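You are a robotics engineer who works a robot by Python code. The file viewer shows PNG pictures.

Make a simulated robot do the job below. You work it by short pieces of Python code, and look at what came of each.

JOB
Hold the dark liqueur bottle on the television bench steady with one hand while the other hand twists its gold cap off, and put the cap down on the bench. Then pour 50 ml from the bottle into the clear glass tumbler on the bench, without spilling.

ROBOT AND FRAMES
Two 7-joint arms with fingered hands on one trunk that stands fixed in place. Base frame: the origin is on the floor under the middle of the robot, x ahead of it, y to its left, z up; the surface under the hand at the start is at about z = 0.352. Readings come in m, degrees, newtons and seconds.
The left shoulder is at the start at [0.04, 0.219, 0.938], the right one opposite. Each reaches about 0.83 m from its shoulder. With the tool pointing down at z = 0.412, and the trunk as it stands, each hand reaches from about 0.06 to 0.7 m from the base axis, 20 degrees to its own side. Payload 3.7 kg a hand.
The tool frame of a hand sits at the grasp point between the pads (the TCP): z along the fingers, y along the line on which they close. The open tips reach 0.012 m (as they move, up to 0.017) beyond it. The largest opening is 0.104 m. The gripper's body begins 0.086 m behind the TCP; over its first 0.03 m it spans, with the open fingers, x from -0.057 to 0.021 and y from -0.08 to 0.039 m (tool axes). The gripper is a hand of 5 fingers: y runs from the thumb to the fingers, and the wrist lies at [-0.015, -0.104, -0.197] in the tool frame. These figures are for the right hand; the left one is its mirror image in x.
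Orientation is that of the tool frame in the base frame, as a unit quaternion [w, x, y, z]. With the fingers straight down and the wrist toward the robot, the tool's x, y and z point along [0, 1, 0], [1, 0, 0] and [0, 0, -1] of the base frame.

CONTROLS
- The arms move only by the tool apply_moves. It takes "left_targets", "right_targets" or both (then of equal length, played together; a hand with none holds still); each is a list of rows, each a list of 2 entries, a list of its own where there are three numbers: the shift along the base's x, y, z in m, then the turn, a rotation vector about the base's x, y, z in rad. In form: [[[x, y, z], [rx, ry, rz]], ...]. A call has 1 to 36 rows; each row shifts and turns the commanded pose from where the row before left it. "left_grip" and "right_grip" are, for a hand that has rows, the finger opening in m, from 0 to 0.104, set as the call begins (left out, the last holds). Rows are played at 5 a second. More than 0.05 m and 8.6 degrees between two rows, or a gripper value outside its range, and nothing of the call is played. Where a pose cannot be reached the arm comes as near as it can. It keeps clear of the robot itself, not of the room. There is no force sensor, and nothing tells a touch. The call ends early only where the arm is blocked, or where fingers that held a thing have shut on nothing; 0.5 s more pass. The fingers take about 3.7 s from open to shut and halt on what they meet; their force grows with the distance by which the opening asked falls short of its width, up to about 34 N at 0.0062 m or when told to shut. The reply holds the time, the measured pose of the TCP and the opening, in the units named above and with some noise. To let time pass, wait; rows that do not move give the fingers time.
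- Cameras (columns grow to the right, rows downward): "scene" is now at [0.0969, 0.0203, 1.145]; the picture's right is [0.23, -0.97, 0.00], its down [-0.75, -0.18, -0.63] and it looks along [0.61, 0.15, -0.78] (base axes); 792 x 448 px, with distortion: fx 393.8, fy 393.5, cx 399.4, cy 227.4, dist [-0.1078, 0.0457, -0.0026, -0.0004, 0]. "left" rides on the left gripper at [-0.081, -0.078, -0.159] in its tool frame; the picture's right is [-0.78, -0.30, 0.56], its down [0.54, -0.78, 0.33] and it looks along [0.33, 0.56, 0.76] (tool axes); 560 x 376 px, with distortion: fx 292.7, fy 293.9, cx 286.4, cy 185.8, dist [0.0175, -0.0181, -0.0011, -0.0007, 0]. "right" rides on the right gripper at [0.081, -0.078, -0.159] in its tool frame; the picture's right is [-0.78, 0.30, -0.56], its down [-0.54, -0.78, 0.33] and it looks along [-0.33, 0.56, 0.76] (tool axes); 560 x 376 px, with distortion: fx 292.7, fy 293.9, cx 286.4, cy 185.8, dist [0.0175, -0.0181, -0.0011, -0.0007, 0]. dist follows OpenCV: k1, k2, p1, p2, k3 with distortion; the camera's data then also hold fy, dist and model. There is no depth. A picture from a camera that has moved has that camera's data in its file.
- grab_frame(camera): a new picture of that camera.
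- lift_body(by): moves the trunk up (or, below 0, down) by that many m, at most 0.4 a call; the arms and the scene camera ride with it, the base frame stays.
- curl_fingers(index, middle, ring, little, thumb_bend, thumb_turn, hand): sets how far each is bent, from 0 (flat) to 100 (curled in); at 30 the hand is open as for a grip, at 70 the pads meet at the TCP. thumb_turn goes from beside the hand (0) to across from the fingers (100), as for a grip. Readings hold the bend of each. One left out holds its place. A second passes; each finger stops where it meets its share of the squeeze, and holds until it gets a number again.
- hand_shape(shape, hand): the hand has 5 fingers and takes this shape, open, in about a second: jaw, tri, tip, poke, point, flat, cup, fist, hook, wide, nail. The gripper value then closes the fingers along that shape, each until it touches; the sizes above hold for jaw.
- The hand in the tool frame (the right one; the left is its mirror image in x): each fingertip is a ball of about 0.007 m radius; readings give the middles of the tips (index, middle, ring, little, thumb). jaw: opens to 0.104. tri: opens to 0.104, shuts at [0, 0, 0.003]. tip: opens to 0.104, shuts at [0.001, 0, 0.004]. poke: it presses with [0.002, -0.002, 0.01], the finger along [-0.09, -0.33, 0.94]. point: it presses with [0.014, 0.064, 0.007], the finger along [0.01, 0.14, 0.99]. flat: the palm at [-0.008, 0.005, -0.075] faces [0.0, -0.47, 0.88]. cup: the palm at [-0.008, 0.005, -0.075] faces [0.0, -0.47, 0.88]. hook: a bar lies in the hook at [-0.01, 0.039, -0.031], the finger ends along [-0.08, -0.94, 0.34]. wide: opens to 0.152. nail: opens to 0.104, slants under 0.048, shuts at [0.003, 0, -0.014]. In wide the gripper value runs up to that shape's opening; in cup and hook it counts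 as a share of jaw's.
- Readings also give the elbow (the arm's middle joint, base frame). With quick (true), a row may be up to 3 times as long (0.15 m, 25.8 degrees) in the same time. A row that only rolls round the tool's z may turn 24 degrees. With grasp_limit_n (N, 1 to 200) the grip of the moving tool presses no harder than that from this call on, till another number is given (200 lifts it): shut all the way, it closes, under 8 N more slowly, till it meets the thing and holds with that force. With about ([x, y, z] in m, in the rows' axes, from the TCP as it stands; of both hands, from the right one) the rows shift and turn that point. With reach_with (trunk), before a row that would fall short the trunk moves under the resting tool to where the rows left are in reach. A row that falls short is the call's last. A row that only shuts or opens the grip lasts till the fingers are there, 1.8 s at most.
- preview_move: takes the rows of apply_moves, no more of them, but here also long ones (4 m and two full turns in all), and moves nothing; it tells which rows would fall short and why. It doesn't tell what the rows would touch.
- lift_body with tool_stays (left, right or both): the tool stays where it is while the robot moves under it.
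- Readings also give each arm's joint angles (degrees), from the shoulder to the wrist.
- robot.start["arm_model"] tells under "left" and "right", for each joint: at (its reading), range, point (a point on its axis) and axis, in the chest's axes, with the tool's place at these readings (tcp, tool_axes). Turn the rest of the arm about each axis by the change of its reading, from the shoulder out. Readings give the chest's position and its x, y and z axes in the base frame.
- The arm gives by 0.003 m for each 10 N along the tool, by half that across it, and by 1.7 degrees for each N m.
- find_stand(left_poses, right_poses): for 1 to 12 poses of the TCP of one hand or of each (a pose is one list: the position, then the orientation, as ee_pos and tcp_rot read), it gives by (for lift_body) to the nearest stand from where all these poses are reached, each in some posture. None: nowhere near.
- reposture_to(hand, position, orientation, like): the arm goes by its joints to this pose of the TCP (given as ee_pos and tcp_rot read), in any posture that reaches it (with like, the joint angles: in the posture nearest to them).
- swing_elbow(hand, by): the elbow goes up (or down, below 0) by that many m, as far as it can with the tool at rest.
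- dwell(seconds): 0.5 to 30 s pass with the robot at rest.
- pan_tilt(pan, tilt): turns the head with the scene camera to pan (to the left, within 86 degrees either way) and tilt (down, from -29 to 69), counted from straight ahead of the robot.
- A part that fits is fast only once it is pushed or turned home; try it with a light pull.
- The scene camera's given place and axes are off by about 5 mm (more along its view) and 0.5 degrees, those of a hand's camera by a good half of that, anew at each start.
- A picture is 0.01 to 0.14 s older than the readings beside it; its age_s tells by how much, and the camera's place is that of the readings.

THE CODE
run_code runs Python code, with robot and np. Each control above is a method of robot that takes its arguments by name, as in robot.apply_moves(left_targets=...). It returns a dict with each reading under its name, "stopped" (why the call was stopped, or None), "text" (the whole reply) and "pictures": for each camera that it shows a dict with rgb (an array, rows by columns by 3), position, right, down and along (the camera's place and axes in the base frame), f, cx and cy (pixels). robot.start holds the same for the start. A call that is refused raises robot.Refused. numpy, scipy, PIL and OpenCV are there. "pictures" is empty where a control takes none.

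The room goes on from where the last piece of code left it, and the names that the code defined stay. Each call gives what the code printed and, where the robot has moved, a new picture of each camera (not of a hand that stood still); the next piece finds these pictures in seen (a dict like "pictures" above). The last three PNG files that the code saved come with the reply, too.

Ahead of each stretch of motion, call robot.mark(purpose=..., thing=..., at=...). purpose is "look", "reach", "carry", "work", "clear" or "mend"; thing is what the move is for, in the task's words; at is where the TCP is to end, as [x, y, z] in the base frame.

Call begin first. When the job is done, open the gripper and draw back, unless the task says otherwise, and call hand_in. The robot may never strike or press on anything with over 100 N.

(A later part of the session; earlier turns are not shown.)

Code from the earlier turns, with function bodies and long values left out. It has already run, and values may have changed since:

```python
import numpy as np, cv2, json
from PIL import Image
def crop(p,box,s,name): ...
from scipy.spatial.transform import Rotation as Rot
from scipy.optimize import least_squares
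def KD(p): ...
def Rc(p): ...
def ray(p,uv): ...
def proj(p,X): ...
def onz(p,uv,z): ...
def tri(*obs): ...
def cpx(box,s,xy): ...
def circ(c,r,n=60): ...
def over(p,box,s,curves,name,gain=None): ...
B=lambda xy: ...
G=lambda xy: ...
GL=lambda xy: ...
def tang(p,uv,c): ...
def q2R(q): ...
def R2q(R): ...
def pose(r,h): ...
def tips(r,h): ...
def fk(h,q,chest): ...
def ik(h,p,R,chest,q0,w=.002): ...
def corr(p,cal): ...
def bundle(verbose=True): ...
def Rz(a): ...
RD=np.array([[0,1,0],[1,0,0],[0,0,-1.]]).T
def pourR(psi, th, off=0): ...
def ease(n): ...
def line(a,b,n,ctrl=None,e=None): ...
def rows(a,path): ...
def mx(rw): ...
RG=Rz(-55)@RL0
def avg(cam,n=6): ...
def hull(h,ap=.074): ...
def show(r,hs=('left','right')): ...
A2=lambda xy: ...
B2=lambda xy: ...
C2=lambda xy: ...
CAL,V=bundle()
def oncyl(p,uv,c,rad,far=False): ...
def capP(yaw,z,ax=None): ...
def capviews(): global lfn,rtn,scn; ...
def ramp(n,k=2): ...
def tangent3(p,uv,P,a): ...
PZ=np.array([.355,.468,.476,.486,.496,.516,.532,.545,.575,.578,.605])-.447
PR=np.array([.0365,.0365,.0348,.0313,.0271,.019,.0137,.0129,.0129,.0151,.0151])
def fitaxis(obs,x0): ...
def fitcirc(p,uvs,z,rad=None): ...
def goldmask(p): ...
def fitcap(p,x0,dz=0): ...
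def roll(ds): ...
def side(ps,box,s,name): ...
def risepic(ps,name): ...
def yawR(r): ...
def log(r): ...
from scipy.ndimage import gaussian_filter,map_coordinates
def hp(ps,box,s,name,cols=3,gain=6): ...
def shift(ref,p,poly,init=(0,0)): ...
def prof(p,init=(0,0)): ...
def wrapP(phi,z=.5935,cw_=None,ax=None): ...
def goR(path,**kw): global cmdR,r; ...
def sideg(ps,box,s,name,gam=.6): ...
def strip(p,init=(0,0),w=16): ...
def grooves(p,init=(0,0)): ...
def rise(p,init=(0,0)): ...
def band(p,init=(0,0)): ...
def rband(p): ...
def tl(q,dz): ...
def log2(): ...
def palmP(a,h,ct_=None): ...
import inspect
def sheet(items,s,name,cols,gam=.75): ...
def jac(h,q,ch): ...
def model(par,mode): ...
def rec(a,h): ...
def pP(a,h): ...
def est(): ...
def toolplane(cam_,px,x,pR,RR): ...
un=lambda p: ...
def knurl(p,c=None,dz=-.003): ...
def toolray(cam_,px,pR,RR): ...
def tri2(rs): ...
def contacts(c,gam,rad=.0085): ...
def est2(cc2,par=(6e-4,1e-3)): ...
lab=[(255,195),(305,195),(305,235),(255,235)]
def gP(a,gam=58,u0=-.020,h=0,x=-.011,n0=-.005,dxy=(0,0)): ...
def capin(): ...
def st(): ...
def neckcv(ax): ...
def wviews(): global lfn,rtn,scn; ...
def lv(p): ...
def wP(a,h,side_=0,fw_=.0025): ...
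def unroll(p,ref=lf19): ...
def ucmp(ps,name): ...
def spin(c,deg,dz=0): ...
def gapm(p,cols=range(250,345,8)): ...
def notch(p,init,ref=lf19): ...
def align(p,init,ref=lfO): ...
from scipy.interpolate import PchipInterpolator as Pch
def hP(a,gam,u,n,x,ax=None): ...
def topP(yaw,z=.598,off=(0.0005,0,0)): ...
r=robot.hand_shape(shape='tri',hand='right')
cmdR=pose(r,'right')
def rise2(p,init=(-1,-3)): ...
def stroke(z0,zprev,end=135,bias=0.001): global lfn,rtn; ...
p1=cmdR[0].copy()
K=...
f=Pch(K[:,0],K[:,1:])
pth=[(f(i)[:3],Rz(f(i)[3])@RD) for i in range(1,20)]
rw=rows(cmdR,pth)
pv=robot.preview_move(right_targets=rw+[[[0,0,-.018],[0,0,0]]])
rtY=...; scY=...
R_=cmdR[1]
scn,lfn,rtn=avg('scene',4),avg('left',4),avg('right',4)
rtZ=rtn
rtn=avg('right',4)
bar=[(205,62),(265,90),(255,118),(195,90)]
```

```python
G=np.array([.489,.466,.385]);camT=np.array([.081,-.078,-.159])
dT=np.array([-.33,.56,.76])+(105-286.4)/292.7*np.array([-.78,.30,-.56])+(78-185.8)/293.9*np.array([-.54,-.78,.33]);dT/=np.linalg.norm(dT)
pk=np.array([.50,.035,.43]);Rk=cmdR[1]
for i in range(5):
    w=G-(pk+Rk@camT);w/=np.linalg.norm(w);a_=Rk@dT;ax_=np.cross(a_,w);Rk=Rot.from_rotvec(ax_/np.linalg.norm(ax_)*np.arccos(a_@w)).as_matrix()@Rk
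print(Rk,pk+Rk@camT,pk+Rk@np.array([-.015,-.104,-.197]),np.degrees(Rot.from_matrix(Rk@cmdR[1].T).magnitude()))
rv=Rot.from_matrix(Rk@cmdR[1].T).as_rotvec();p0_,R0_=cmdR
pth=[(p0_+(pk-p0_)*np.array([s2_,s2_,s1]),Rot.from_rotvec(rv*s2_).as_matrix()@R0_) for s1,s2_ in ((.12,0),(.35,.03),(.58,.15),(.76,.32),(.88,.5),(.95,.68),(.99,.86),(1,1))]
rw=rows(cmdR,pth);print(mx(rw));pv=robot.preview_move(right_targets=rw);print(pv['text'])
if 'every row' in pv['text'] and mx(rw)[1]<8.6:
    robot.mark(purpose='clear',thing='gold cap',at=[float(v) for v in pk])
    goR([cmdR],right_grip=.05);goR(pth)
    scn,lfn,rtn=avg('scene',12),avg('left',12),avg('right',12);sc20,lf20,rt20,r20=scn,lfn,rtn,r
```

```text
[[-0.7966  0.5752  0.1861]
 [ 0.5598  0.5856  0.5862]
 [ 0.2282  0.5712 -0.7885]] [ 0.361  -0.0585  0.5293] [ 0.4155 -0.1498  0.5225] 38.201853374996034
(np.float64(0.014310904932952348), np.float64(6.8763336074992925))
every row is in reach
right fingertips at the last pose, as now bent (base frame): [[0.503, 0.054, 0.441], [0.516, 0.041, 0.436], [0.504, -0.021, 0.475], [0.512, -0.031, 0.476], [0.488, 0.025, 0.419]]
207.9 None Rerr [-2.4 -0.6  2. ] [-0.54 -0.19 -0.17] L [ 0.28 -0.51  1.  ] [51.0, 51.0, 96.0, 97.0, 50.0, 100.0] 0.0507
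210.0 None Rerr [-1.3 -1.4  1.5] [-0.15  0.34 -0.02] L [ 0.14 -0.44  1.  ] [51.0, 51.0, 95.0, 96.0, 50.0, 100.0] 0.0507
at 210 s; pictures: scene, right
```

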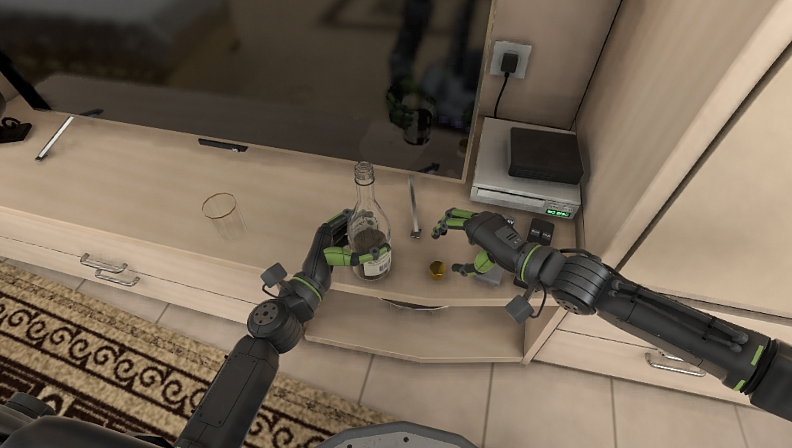

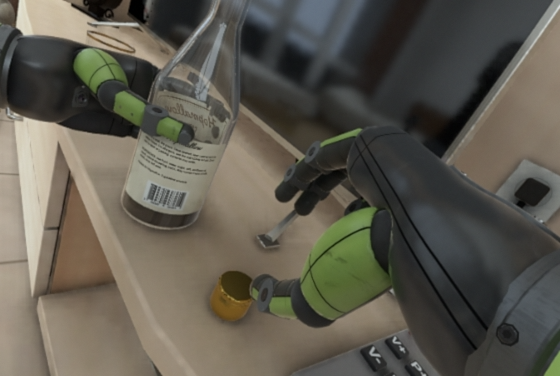

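```python
GP={k:globals()[k] for k in ['rtU','rt11','rt12','rtC','rtJ','rt19','rt20','sc20','sc']}
it=[]
for k,p in GP.items():
    if 'rgbf' not in p: p['rgbf']=p['rgb'].astype(float)
    if 'cam' not in p: p['cam']='scene'
    q=corr(p,CAL);u=np.array(proj(q,np.array([[.489,.466,.398]]))).reshape(-1)[:2].round().astype(int);H,W=p['rgb'].shape[:2]
    hw=60 if k[0]=='r' else 30
    u=np.clip(u,[hw,hw],[W-hw,H-hw]);box=(u[0]-hw,u[1]-hw,u[0]+hw,u[1]+hw);s=300//hw
    a=cv2.resize(p['rgbf'][box[1]:box[3],box[0]:box[2]].astype(np.float32),None,fx=s,fy=s,interpolation=cv2.INTER_CUBIC);m=np.median(a)
    a=np.ascontiguousarray(np.clip((a-m)*2.2+150,0,255).astype(np.uint8))
    for c in (circ([.489,.466,.437],.032),circ([.489,.466,.352],.027)):
        for uv in proj(q,c)[::2]: cv2.circle(a,(int((uv[0]-box[0]+.5)*s),int((uv[1]-box[1]+.5)*s)),1,(255,0,0),-1)
    cv2.putText(a,k+str(tuple(int(b) for b in box[:2])),(4,16),0,.55,(0,0,255),1);it.append(a)
Image.fromarray(np.vstack([np.hstack(it[i:i+3]) for i in (0,3,6)])).save('a.png');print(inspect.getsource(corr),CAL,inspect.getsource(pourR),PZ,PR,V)
```

```text
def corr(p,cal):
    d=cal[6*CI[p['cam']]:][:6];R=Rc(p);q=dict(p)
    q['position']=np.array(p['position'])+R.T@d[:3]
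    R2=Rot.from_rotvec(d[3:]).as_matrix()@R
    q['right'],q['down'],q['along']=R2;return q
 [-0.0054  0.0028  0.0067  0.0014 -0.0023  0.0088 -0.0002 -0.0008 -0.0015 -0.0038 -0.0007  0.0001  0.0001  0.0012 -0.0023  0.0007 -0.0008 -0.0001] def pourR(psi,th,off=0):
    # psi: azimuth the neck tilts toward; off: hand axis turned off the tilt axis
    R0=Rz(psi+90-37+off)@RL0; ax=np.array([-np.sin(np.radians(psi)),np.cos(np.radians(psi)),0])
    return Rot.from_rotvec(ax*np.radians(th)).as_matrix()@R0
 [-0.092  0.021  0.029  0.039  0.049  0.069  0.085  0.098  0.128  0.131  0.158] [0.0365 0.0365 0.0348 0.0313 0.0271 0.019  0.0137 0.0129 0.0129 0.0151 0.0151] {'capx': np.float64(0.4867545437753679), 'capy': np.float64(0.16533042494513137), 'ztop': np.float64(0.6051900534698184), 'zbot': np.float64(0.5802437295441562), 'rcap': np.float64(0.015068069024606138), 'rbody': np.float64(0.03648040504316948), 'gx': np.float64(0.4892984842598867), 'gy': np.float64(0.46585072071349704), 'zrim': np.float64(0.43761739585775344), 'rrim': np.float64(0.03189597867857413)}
at 210 s; pictures: a.png
```

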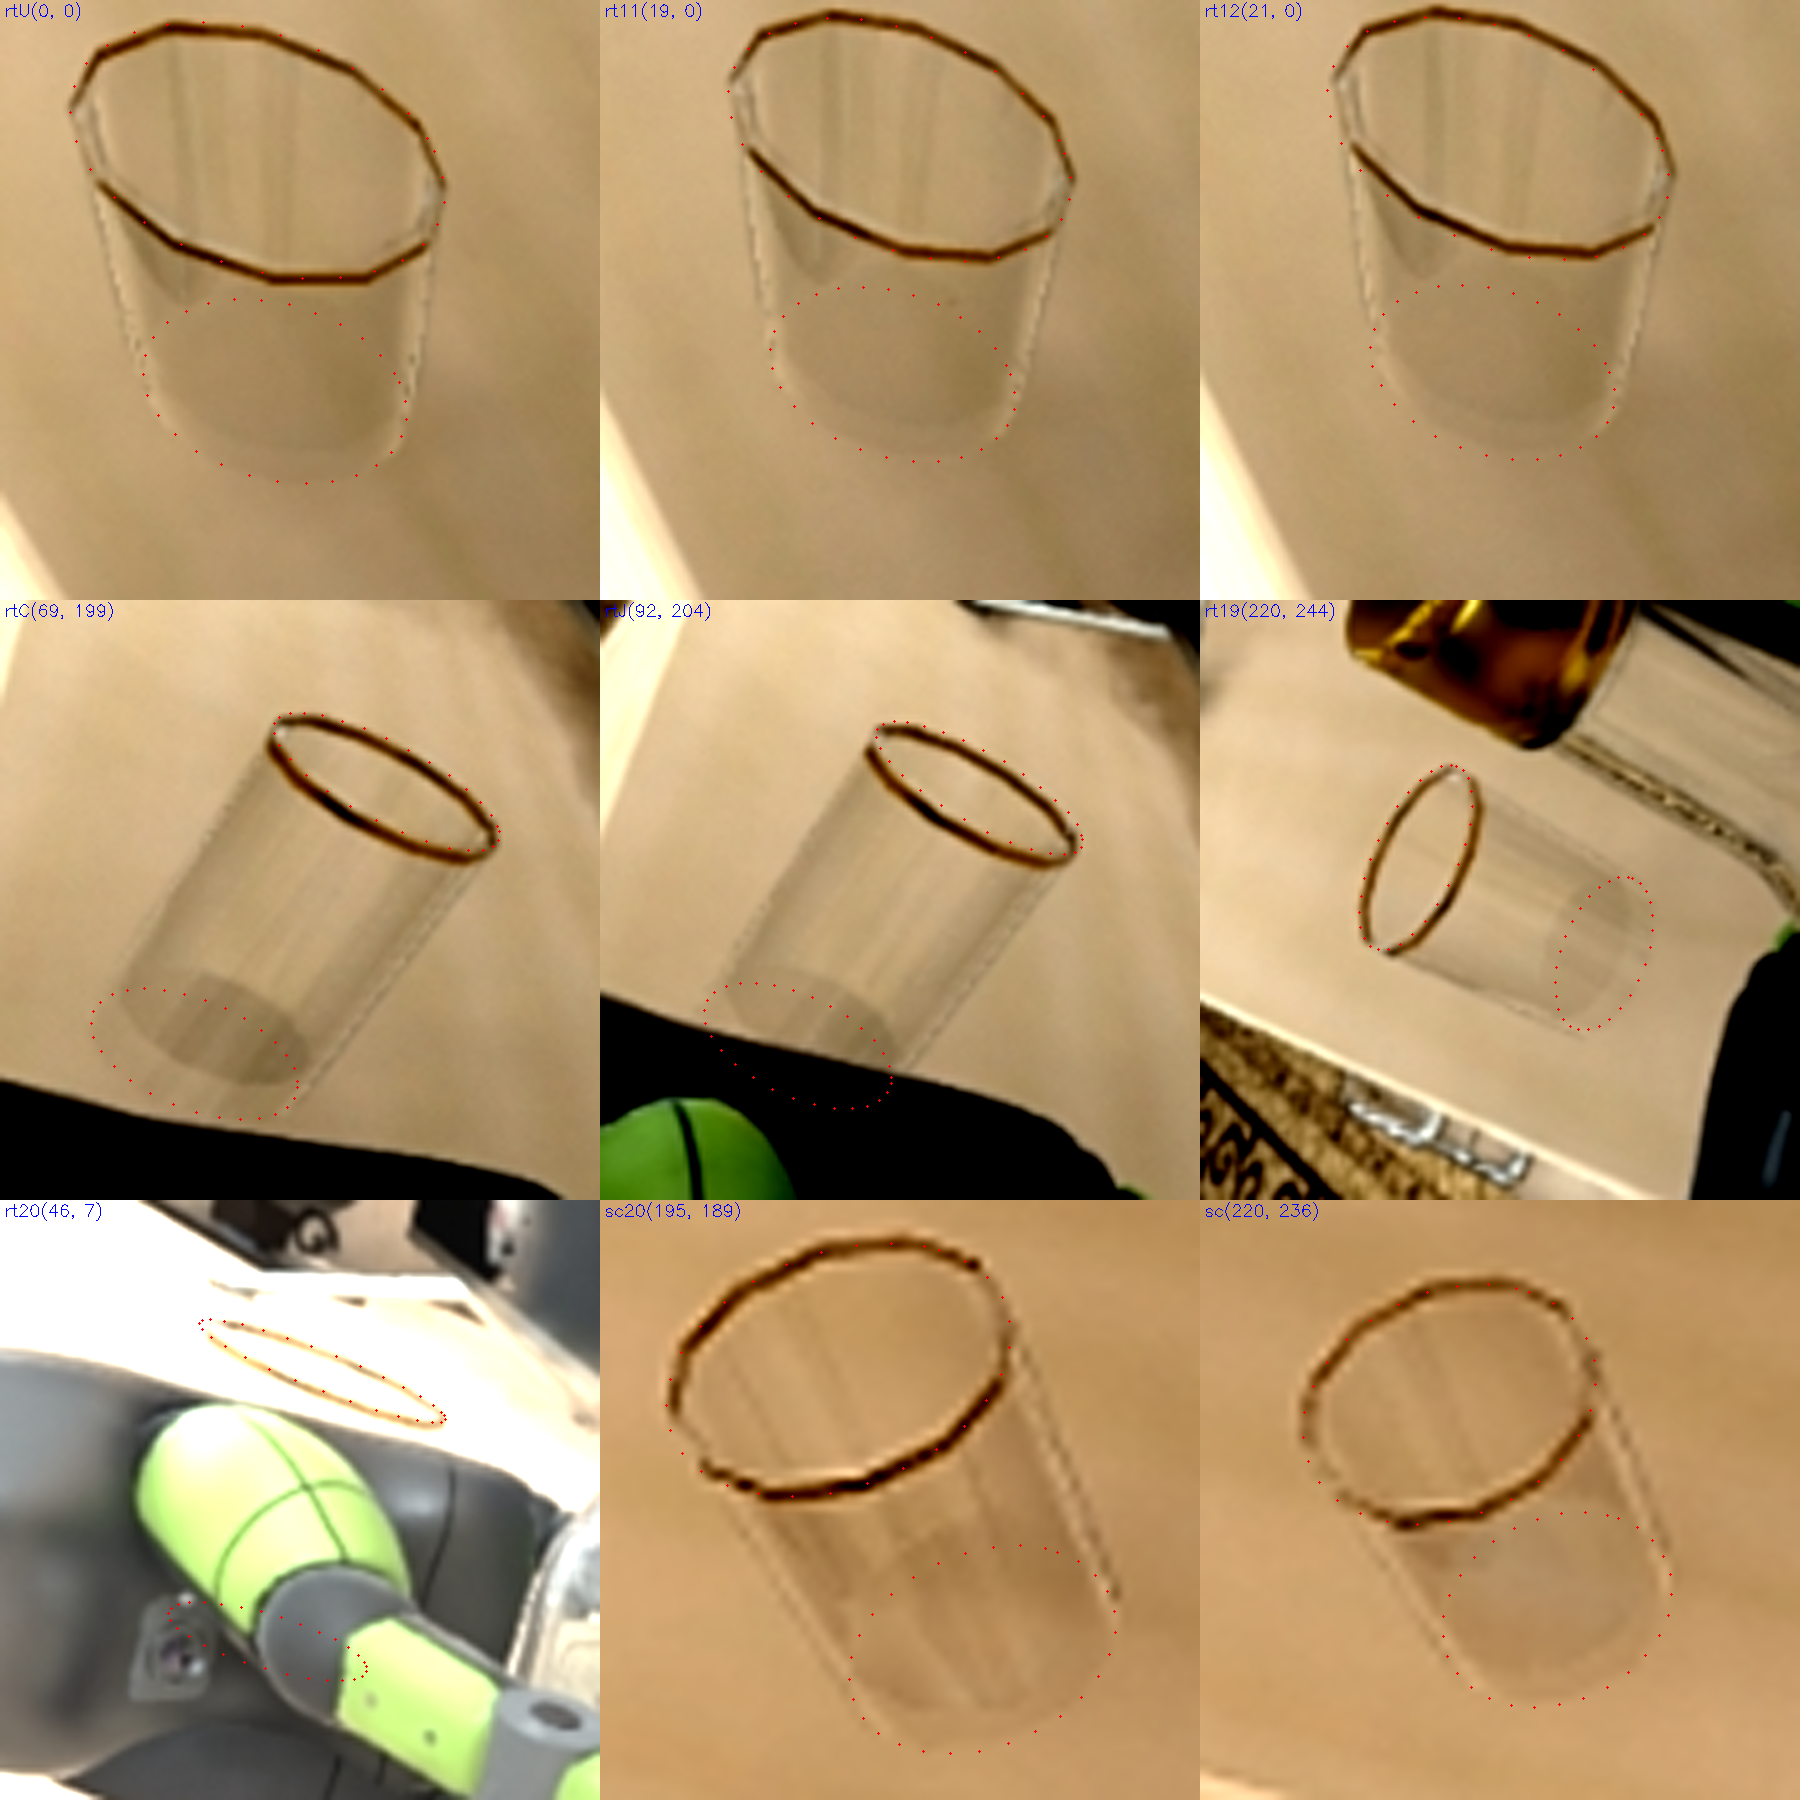

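```python
def poly(c,z,R,ph,n=12,m=8):
    a=ph+np.arange(n+1)*2*np.pi/n;v=np.c_[c[0]+R*np.cos(a),c[1]+R*np.sin(a),np.full(n+1,z)];s=np.arange(m)/m
    return np.concatenate([v[i]+s[:,None]*(v[i+1]-v[i]) for i in range(n)])
ks=['rtU','rt11','rt12','rtC','rtJ','rt19','rt20','sc20'];Q={k:corr(GP[k],CAL) for k in ks};PT={}
for k in ks:
    uv=proj(Q[k],circ([.489,.466,.437],.032));img=GP[k]['rgbf'][...,2];tg=np.roll(uv,-1,0)-np.roll(uv,1,0);nr=np.c_[tg[:,1],-tg[:,0]];nr/=np.linalg.norm(nr,axis=1)[:,None]+1e-9
    t=np.arange(-3,3.01,.1);o=[]
    for u,n1 in zip(uv,nr):
        xy=u+t[:,None]*n1;v=map_coordinates(img,[xy[:,1],xy[:,0]],order=3,mode='nearest');i=v.argmin()
        if 4<i<len(t)-5 and v[i]<.8*min(v[0],v[-1]): o.append(xy[i])
    PT[k]=np.array(o)
def segd(P,C):
    A=C;B=np.roll(C,-1,0);e=B-A;s=np.clip(((P[:,None]-A)*e).sum(2)/((e*e).sum(1)+1e-12),0,1);dv=P[:,None]-A-s[...,None]*e;dd=np.linalg.norm(dv,axis=2);i=dd.argmin(1);j=np.arange(len(P))
    return dd[j,i]*np.sign(e[i,0]*dv[j,i,1]-e[i,1]*dv[j,i,0])
def res(x):
    o=[]
    for i,k in enumerate(ks):
        o+=list(segd(PT[k],proj(Q[k],poly(x[:2]/1000,x[2]/1000,x[3]/1000,x[4],m=1))+x[5+2*i:7+2*i])/.3)
    return np.r_[o,x[5:]/.8]
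best=min((least_squares(res,np.r_[489,466,437,32.5,ph,np.zeros(16)],loss='soft_l1') for ph in (0,.17,.35)),key=lambda f:f.cost);gx=best.x;print(gx.round(2),best.cost,np.sqrt(np.diag(np.linalg.inv(best.jac.T@best.jac)))[:5])
def gview(p,off,curves,s=12,gain=4,hw=(32,30),zc=.378):
    q=corr(p,CAL);u=np.array(proj(q,np.array([[.489,.466,zc]]))).reshape(-1)[:2].round().astype(int);box=(u[0]-hw[0],u[1]-hw[1],u[0]+hw[0],u[1]+hw[1])
    src=np.pad(p['rgbf'],((60,60),(60,60),(0,0)),mode='edge')[box[1]+60:box[3]+60,box[0]+60:box[2]+60]
    a=cv2.resize(src.astype(np.float32),None,fx=s,fy=s,interpolation=cv2.INTER_CUBIC);m=np.median(a,axis=(0,1))
    a=np.ascontiguousarray(np.clip((a-m)*gain+(160 if gain>2 else m*1.3),0,255).astype(np.uint8))
    for c,col in zip(curves,[(255,0,0),(0,160,0),(0,0,255),(255,0,255),(0,200,200)]):
        for uv in proj(q,c)+off: cv2.circle(a,(int((uv[0]-box[0]+.5)*s),int((uv[1]-box[1]+.5)*s)),1,col,-1)
    return a
gc=gx[:2]/1000
Image.fromarray(np.vstack([np.hstack([gview(GP[k],gx[5+2*ks.index(k):][:2],[poly(gc,.352,.0275,gx[4],m=3),poly(gc,.362,.0258,gx[4],m=3)]) for k in kk]) for kk in (('rtC','rtJ'),('rt19','rt12'))])).save('a.png')
```

```text
[489.75 466.96 434.61  32.36   0.12  -0.25   0.05   0.    -1.34   0.83  -1.72  -0.37   0.07  -1.26   0.28   0.03   0.77   0.09  -1.09   0.21  -0.55] 33.67682916655595 [0.5343 1.0785 0.6966 0.0865 0.0061]
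at 210 s; pictures: a.png
```

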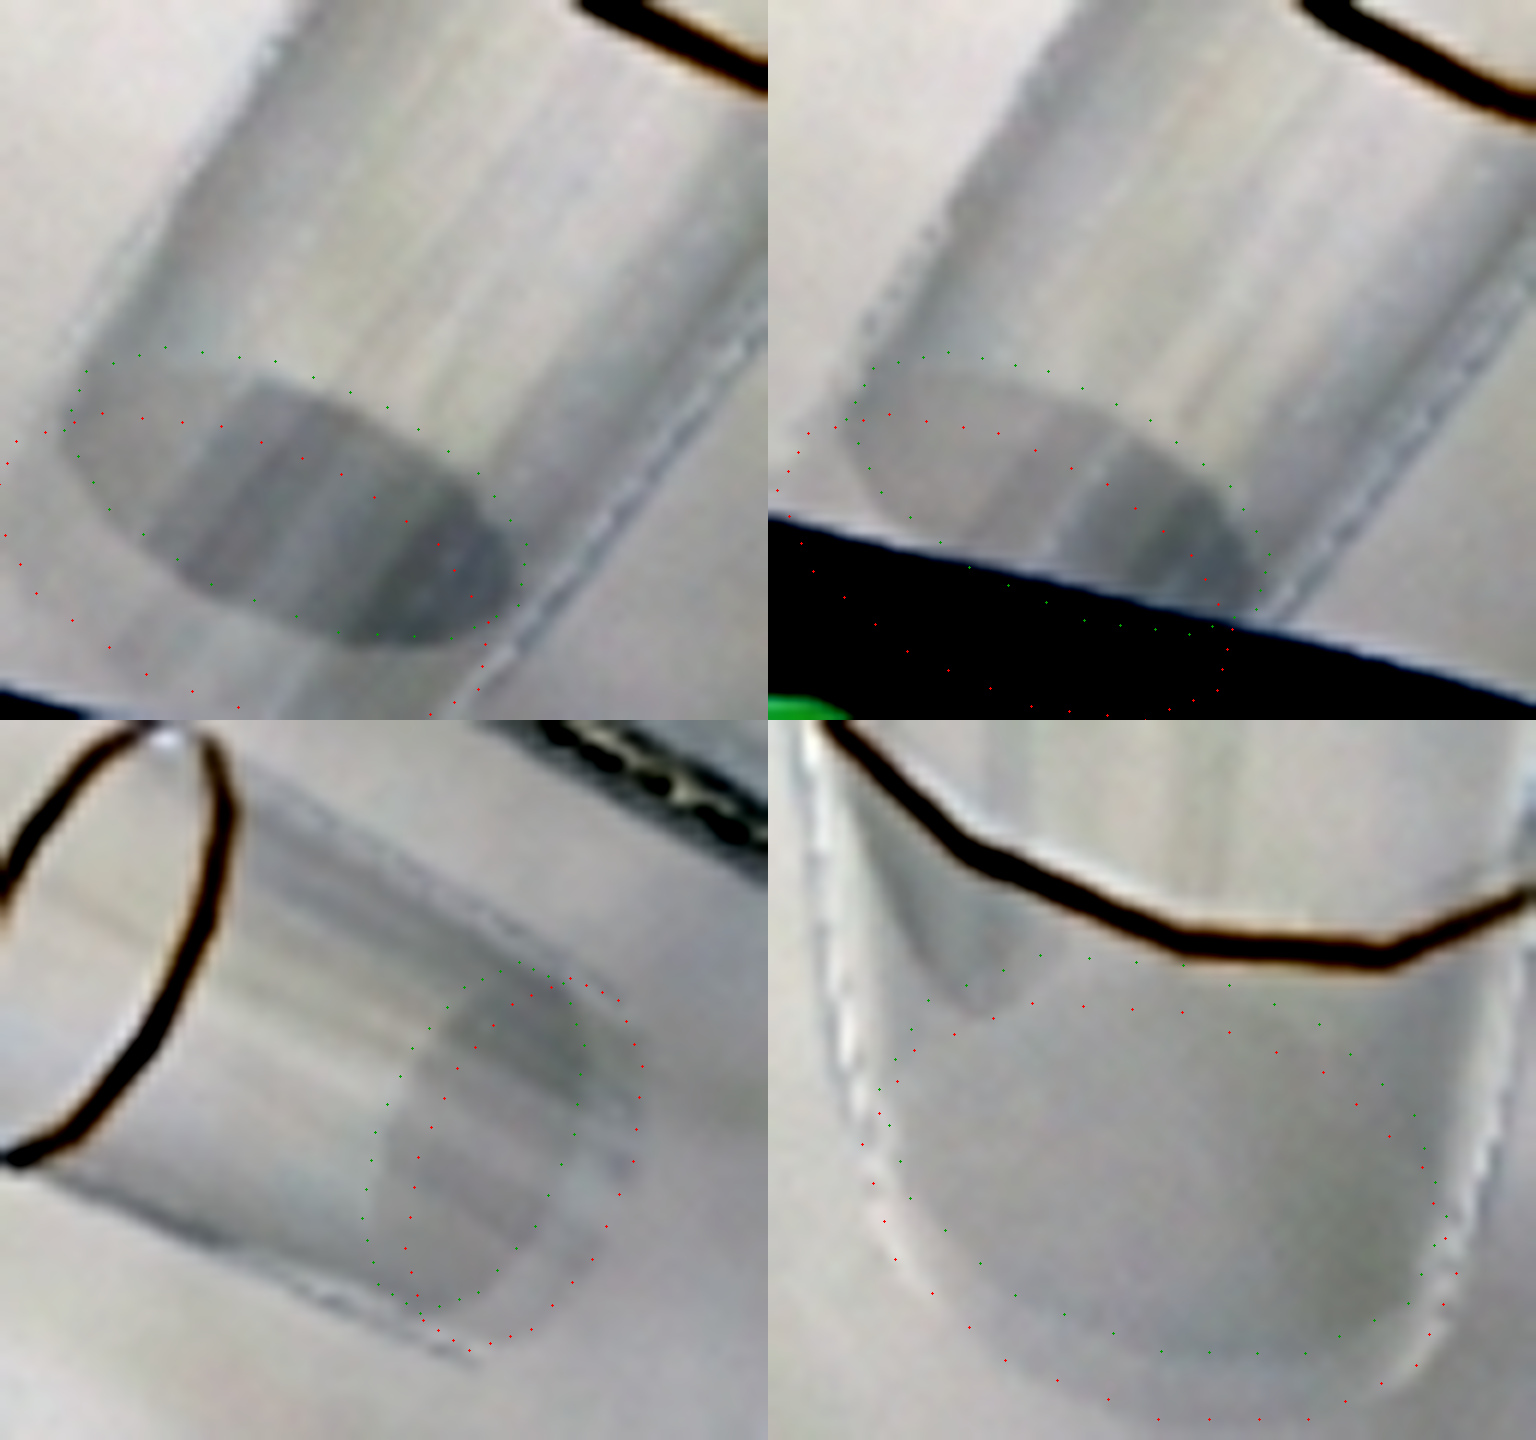

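```python
ax=np.array([.4868,.1695])
def bcv(ax): return [circ([*ax,.601],.0125),circ([*ax,.577],.015),circ([*ax,.468],.0365),circ([*ax,.423],.033),circ([*ax,.354],.0365),circ([*ax,.545],.0129)]
def over2(p,box,s,curves,name,gain=1.3,off=(0,0)):
    q=corr(p,CAL);a=cv2.resize(p['rgbf'][box[1]:box[3],box[0]:box[2]].astype(np.float32),None,fx=s,fy=s,interpolation=cv2.INTER_CUBIC);a=np.ascontiguousarray(np.clip(a*gain,0,255).astype(np.uint8))
    for c,col in zip(curves,[(255,0,0),(0,220,0),(0,120,255),(255,0,255),(0,220,220),(255,255,0)]*3):
        for uv in proj(q,c)+off: cv2.circle(a,(int((uv[0]-box[0]+.5)*s),int((uv[1]-box[1]+.5)*s)),1,col,-1)
    if name: Image.fromarray(a).save(name)
    return a
over2(lf20,(140,30,560,376),4,bcv(ax),'a.png',1.5);over2(rt20,(100,0,280,245),6,bcv(ax),'b.png');over2(sc20,(335,155,405,290),11,bcv(ax),'c.png',1.5)
```

```text
at 210 s; pictures: a.png, b.png, c.png
```

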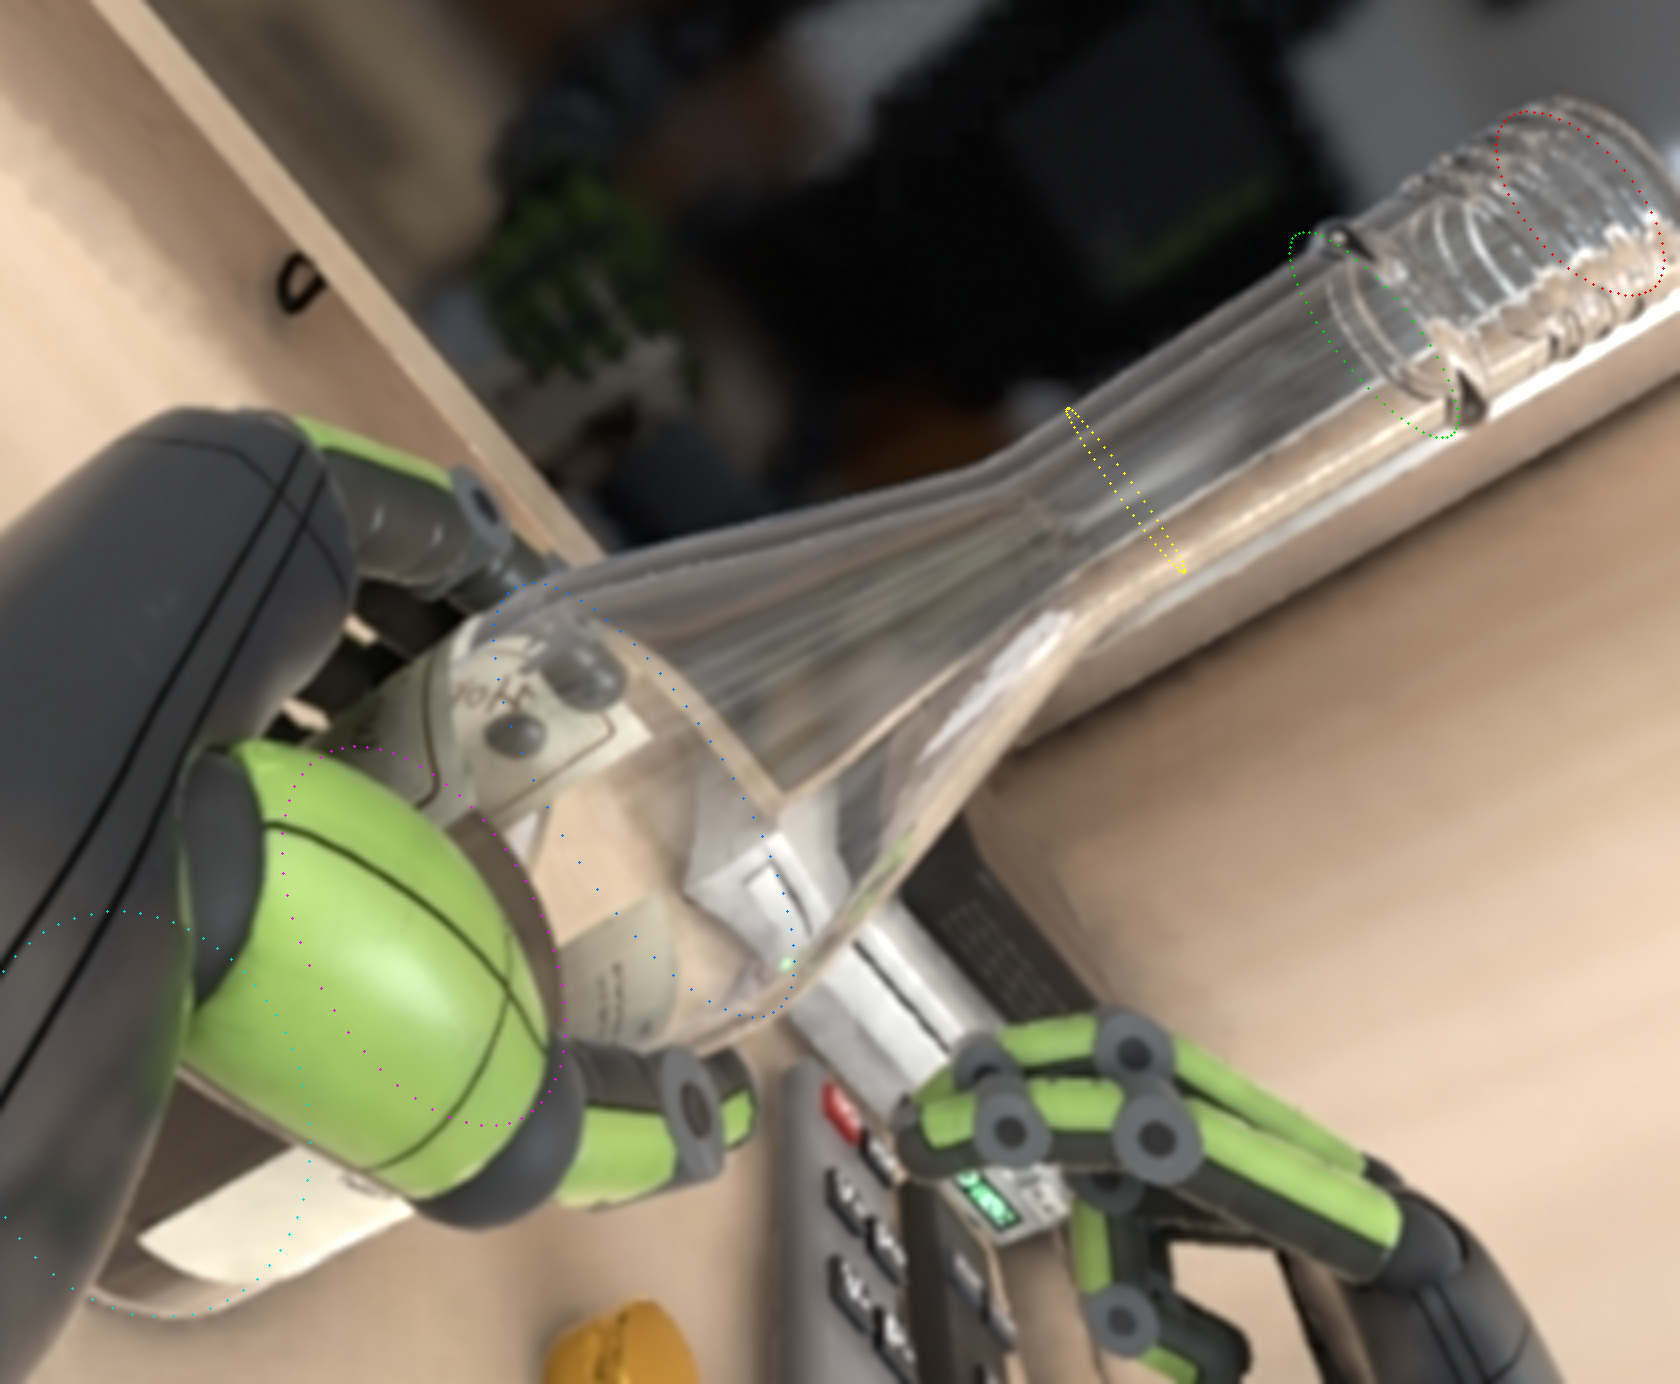

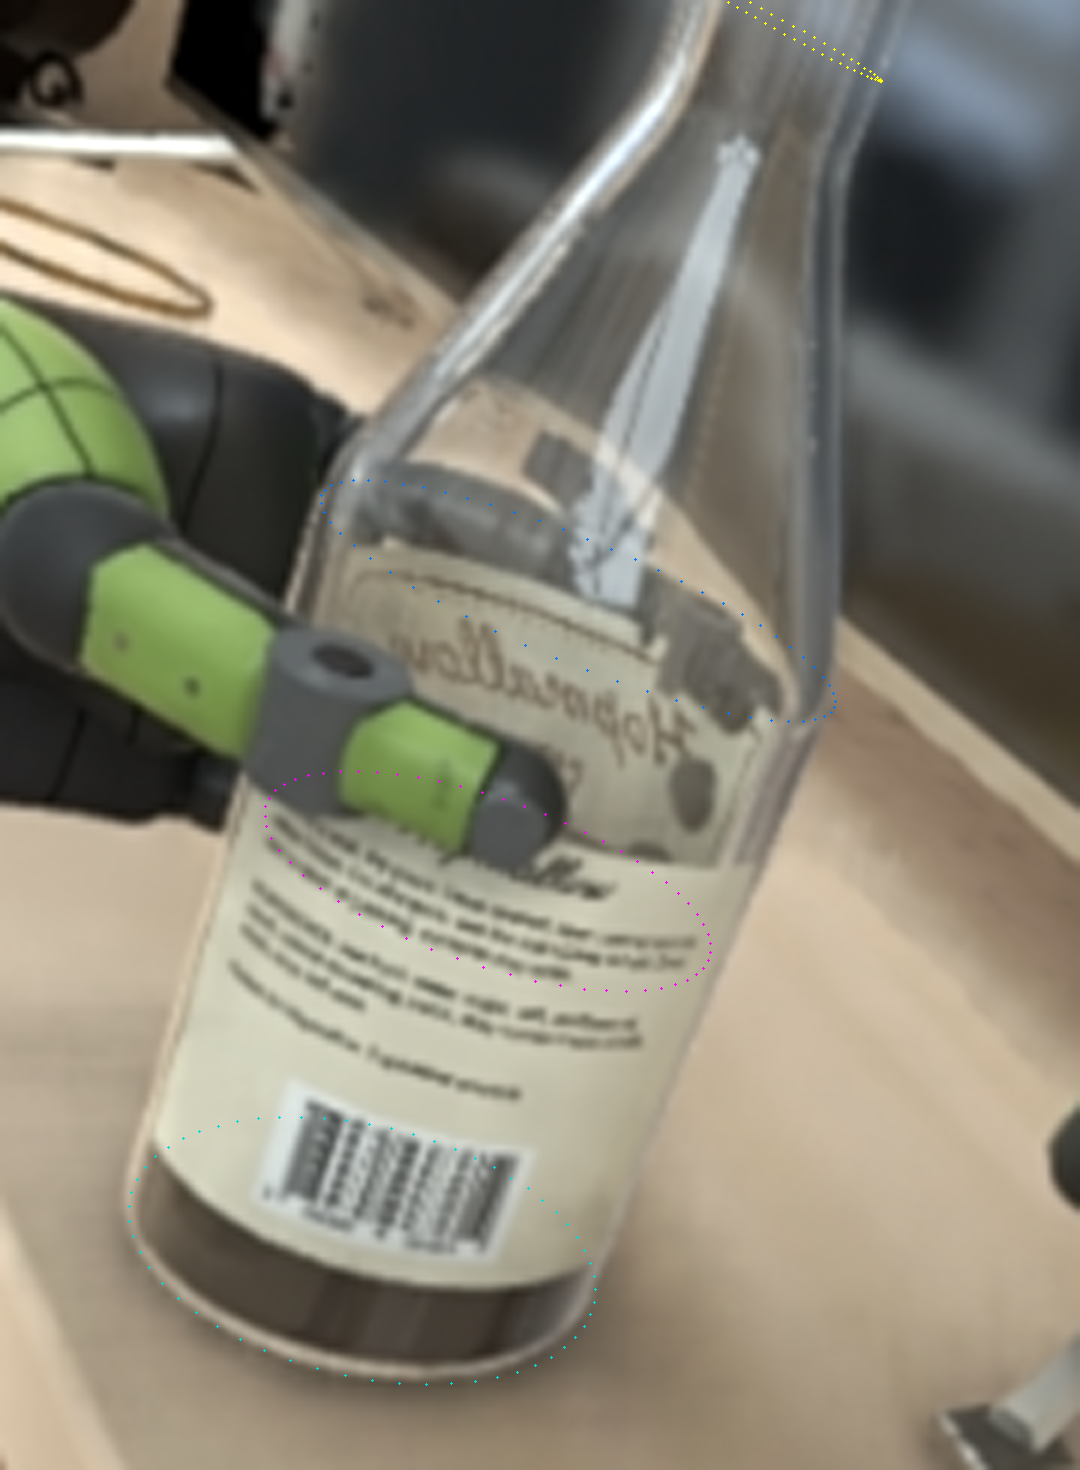

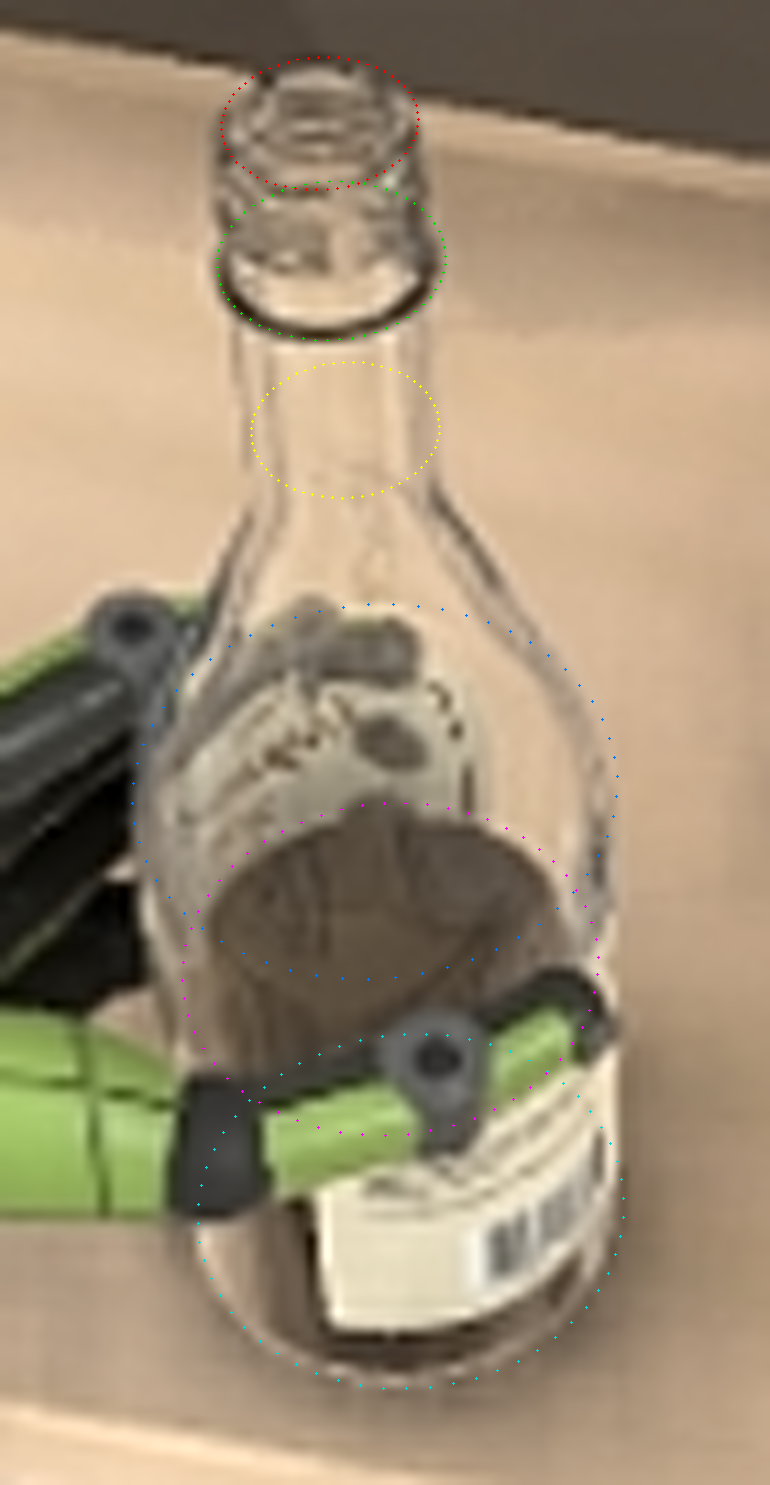

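```python
pL0=np.array([.4945,.1617,.4495]);RLm=Rot.from_rotvec(np.radians([.22,-.46,1.05])).as_matrix()@RG;print(pose(r,'left')[0])
M0=np.array([.4868,.170,.602]);psi0=-107.;PSI=-72.
def Rb(psi,th):
    a=np.radians(psi);return Rot.from_rotvec(np.array([-np.sin(a),np.cos(a),0])*np.radians(th)).as_matrix()@Rz(psi-psi0)
def LP(M,psi,th):
    B=Rb(psi,th);return np.array(M)+B@(pL0-M0),B@RLm
def LG(Gp,psi,th): return LP(np.array(Gp)+Rb(psi,th)@[0,0,.1525],psi,th)
zs=np.arange(.358,.602,.0005);ri=np.interp(zs,[.358,.468,.476,.486,.496,.516,.532,.545,.602],np.array([.0365,.0365,.0348,.0313,.0271,.019,.0137,.0129,.0129])-np.array([.004,.004,.004,.004,.004,.004,.0036,.0034,.0034]))
def Vret(th,head=0):
    t=np.radians(th);lv_=(-.0095*np.sin(t)+head+(.602-zs)*np.cos(t))/np.sin(t);x=np.clip(lv_/ri,-1,1)
    return 1e6*np.sum(ri**2*(np.pi/2+np.arcsin(x)+x*np.sqrt(1-x*x)))*.0005
print('V0',1e6*np.sum((np.pi*ri**2)[zs<.4225])*.0005,[(t,round(Vret(t))) for t in (80,84,86,87,88,89,90,91)])
# grip-point path
K=np.array([[0,.4868,.170,.4495,psi0,0],[2,.4865,.171,.470,psi0,0],[5,.475,.215,.520,-101,2],[9,.445,.365,.556,-88,14],[13,.432,.515,.545,-77,36],[17,.441,.596,.490,-72.5,60],[20,.4448,.6054,.456,PSI,71],[21,.4448,.6054,.452,PSI,72.5]])
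f=Pch(K[:,0],K[:,1:]);pthL=[LG(f(i)[:3],*f(i)[3:]) for i in range(1,22)]
Bp=np.concatenate([circ([*M0[:2],z],np.interp(z,[.352,.468,.532,.575,.577,.602],[.0365,.0365,.0137,.013,.015,.0135]))[::4] for z in np.arange(.352,.6025,.005)]);Bt=(Bp-pL0)@RLm
Ht=np.array([[x,y,z] for x in (-.022,0,.03,.058) for y,z in ((.042,.012),(.058,-.02),(.055,-.06),(.03,-.095),(0,-.13),(-.03,-.16),(-.08,-.107))]+[[x,y,z] for x in (-.018,.015) for y,z in ((-.047,.012),(-.058,-.02),(-.058,-.06),(-.055,-.09))]+[[.015+a,-.104+b,-.197+c] for a,b,c in np.r_[np.eye(3),-np.eye(3)]*.048]+[[-.081+a,-.078+b,-.159+c] for a,b,c in np.r_[np.eye(3),-np.eye(3)]*.025])
def clear(P):
    W=P[0]+np.r_[Bt,Ht]@P[1].T;dg=np.hypot(np.clip(np.linalg.norm(W[:,:2]-gc,axis=1)-.0325,0,9),np.clip(W[:,2]-.435,0,9))
    return round(1000*dg.min()),round(1000*(W[W[:,0]>.42,2].min()-.352)),round(W[:,0].max(),3)
print([clear(P) for P in pthL]);print(pthL[-1][0]+pthL[-1][1]@((M0-pL0)@RLm))
def zM(th): return np.interp(th,[72.5,80,85,88,95],[.498,.474,.4645,.462,.460])
def PP(th,dM=(0,0,0)): return LP(np.r_[gc,zM(th)]+dM,PSI,th)
print([(t,clear(PP(t))) for t in (72.5,76,80,83,85,88,90,93)])
cmdL=(pL0,RLm);rw=rows(cmdL,pthL);print(mx(rw));print(robot.preview_move(left_targets=rows(cmdL,pthL+[PP(t) for t in (78,84,90,96)]))['text'])
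```

```text
[0.4941 0.1602 0.4487]
V0 214.03081700284716 [(80, 416), (84, 315), (86, 257), (87, 228), (88, 199), (89, 170), (90, 142), (91, 115)]
[(179, 9, np.float64(0.536)), (179, 20, np.float64(0.536)), (172, 36, np.float64(0.534)), (158, 54, np.float64(0.529)), (144, 69, np.float64(0.524)), (122, 81, np.float64(0.516)), (97, 91, np.float64(0.507)), (69, 98, np.float64(0.497)), (41, 101, np.float64(0.489)), (27, 99, np.float64(0.484)), (17, 97, np.float64(0.479)), (31, 95, np.float64(0.476)), (58, 93, np.float64(0.475)), (70, 88, np.float64(0.476)), (72, 79, np.float64(0.48)), (67, 68, np.float64(0.488)), (69, 59, np.float64(0.494)), (67, 51, np.float64(0.498)), (56, 44, np.float64(0.501)), (43, 39, np.float64(0.502)), (37, 37, np.float64(0.503))]
[0.4897 0.4671 0.4979]
[(72.5, (37, 37, np.float64(0.503))), (76, (29, 40, np.float64(0.503))), (80, (20, 43, np.float64(0.503))), (83, (16, 46, np.float64(0.503))), (85, (13, 48, np.float64(0.503))), (88, (11, 54, np.float64(0.503))), (90, (12, 59, np.float64(0.503))), (93, (12, 65, np.float64(0.503)))]
(np.float64(0.04492179649569833), np.float64(6.625862362027564))
every row is in reach
left fingertips at the last pose, as now bent (base frame): [[0.478, 0.612, 0.492], [0.472, 0.629, 0.495], [0.466, 0.643, 0.499], [0.453, 0.654, 0.51], [0.431, 0.611, 0.435]]
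at 210 s; pictures: scene
```

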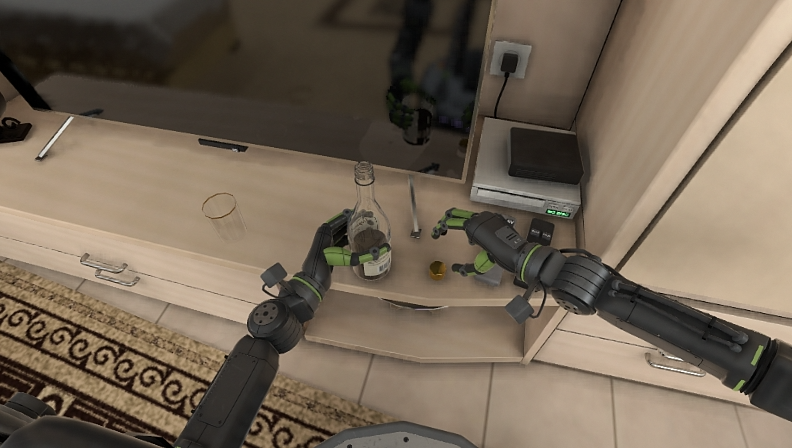

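```python
def goL(path,**kw):
    global r,cmdL
    r=robot.apply_moves(left_targets=rows(cmdL,path),**kw);cmdL=path[-1];stL()
def stL():
    p,R=pose(r,'left');a=R@RLm.T@[0,0,1]
    print(r['t'],r['stopped'],'Lerr',((p-cmdL[0])*1000).round(1),np.degrees(Rot.from_matrix(R@cmdL[1].T).as_rotvec()).round(2),'tilt',np.degrees(np.arccos(a[2])).round(2),'M',(p+R@((M0-pL0)@RLm)).round(4),r['left_bend'],r['left_finger_gap'])
K=np.array([[0,.4868,.170,.4495,psi0,0],[1,.4868,.170,.454,psi0,0],[4,.484,.176,.490,psi0,0],[5,.482,.182,.498,-106,0],[8,.462,.250,.550,-99,3],[12,.430,.400,.578,-86,16],[16,.426,.530,.556,-77,38],[20,.440,.594,.497,-72.6,59],[24,.4448,.6052,.459,PSI,70.3],[26,.4448,.6054,.452,PSI,72.5]])
f=Pch(K[:,0],K[:,1:]);pthL=[LG(f(i)[:3],*f(i)[3:]) for i in range(1,27)];print([clear(P)[:2] for P in pthL],mx(rows(cmdL,pthL)))
robot.mark(purpose='carry',thing='liqueur bottle',at=[float(v) for v in pthL[-1][0]])
goL(pthL[:4])
lfn,rtn=avg('left',4),avg('right',4);lf21=lfn
mouth=[(468,88),(520,55),(545,62),(556,98),(510,132)]
def slip(p,init=(0,0)): print('    in hand: mouth',shift(lf20,p,mouth,init).round(2),'label',shift(lf20,p,lab).round(2),'low label',shift(lf20,p,[(178,335),(215,315),(240,335),(200,352)]).round(2))
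slip(lfn);side([lf20,lfn],(140,30,560,376),2,'a.png')
```

```text
[(180, 5), (179, 14), (177, 28), (174, 40), (169, 48), (157, 64), (142, 84), (125, 99), (107, 108), (83, 115), (61, 121), (51, 122), (42, 120), (40, 116), (59, 111), (80, 106), (83, 98), (80, 86), (72, 74), (70, 65), (71, 57), (65, 51), (56, 45), (47, 41), (41, 39), (37, 37)] (np.float64(0.042568378977359315), np.float64(6.333131327280153))
211.9 None Lerr [ 2.4 -2.1 -4.7] [-0.15  0.24 -0.05] tilt 0.28 M [0.487  0.1743 0.6378] [49.0, 49.0, 48.0, 48.0, 48.0, 100.0] 0.0564
    in hand: mouth [-2.48  0.37] label [-1.53  0.8 ] low label [-1.57  0.56]
at 212 s; pictures: scene, left, a.png
```

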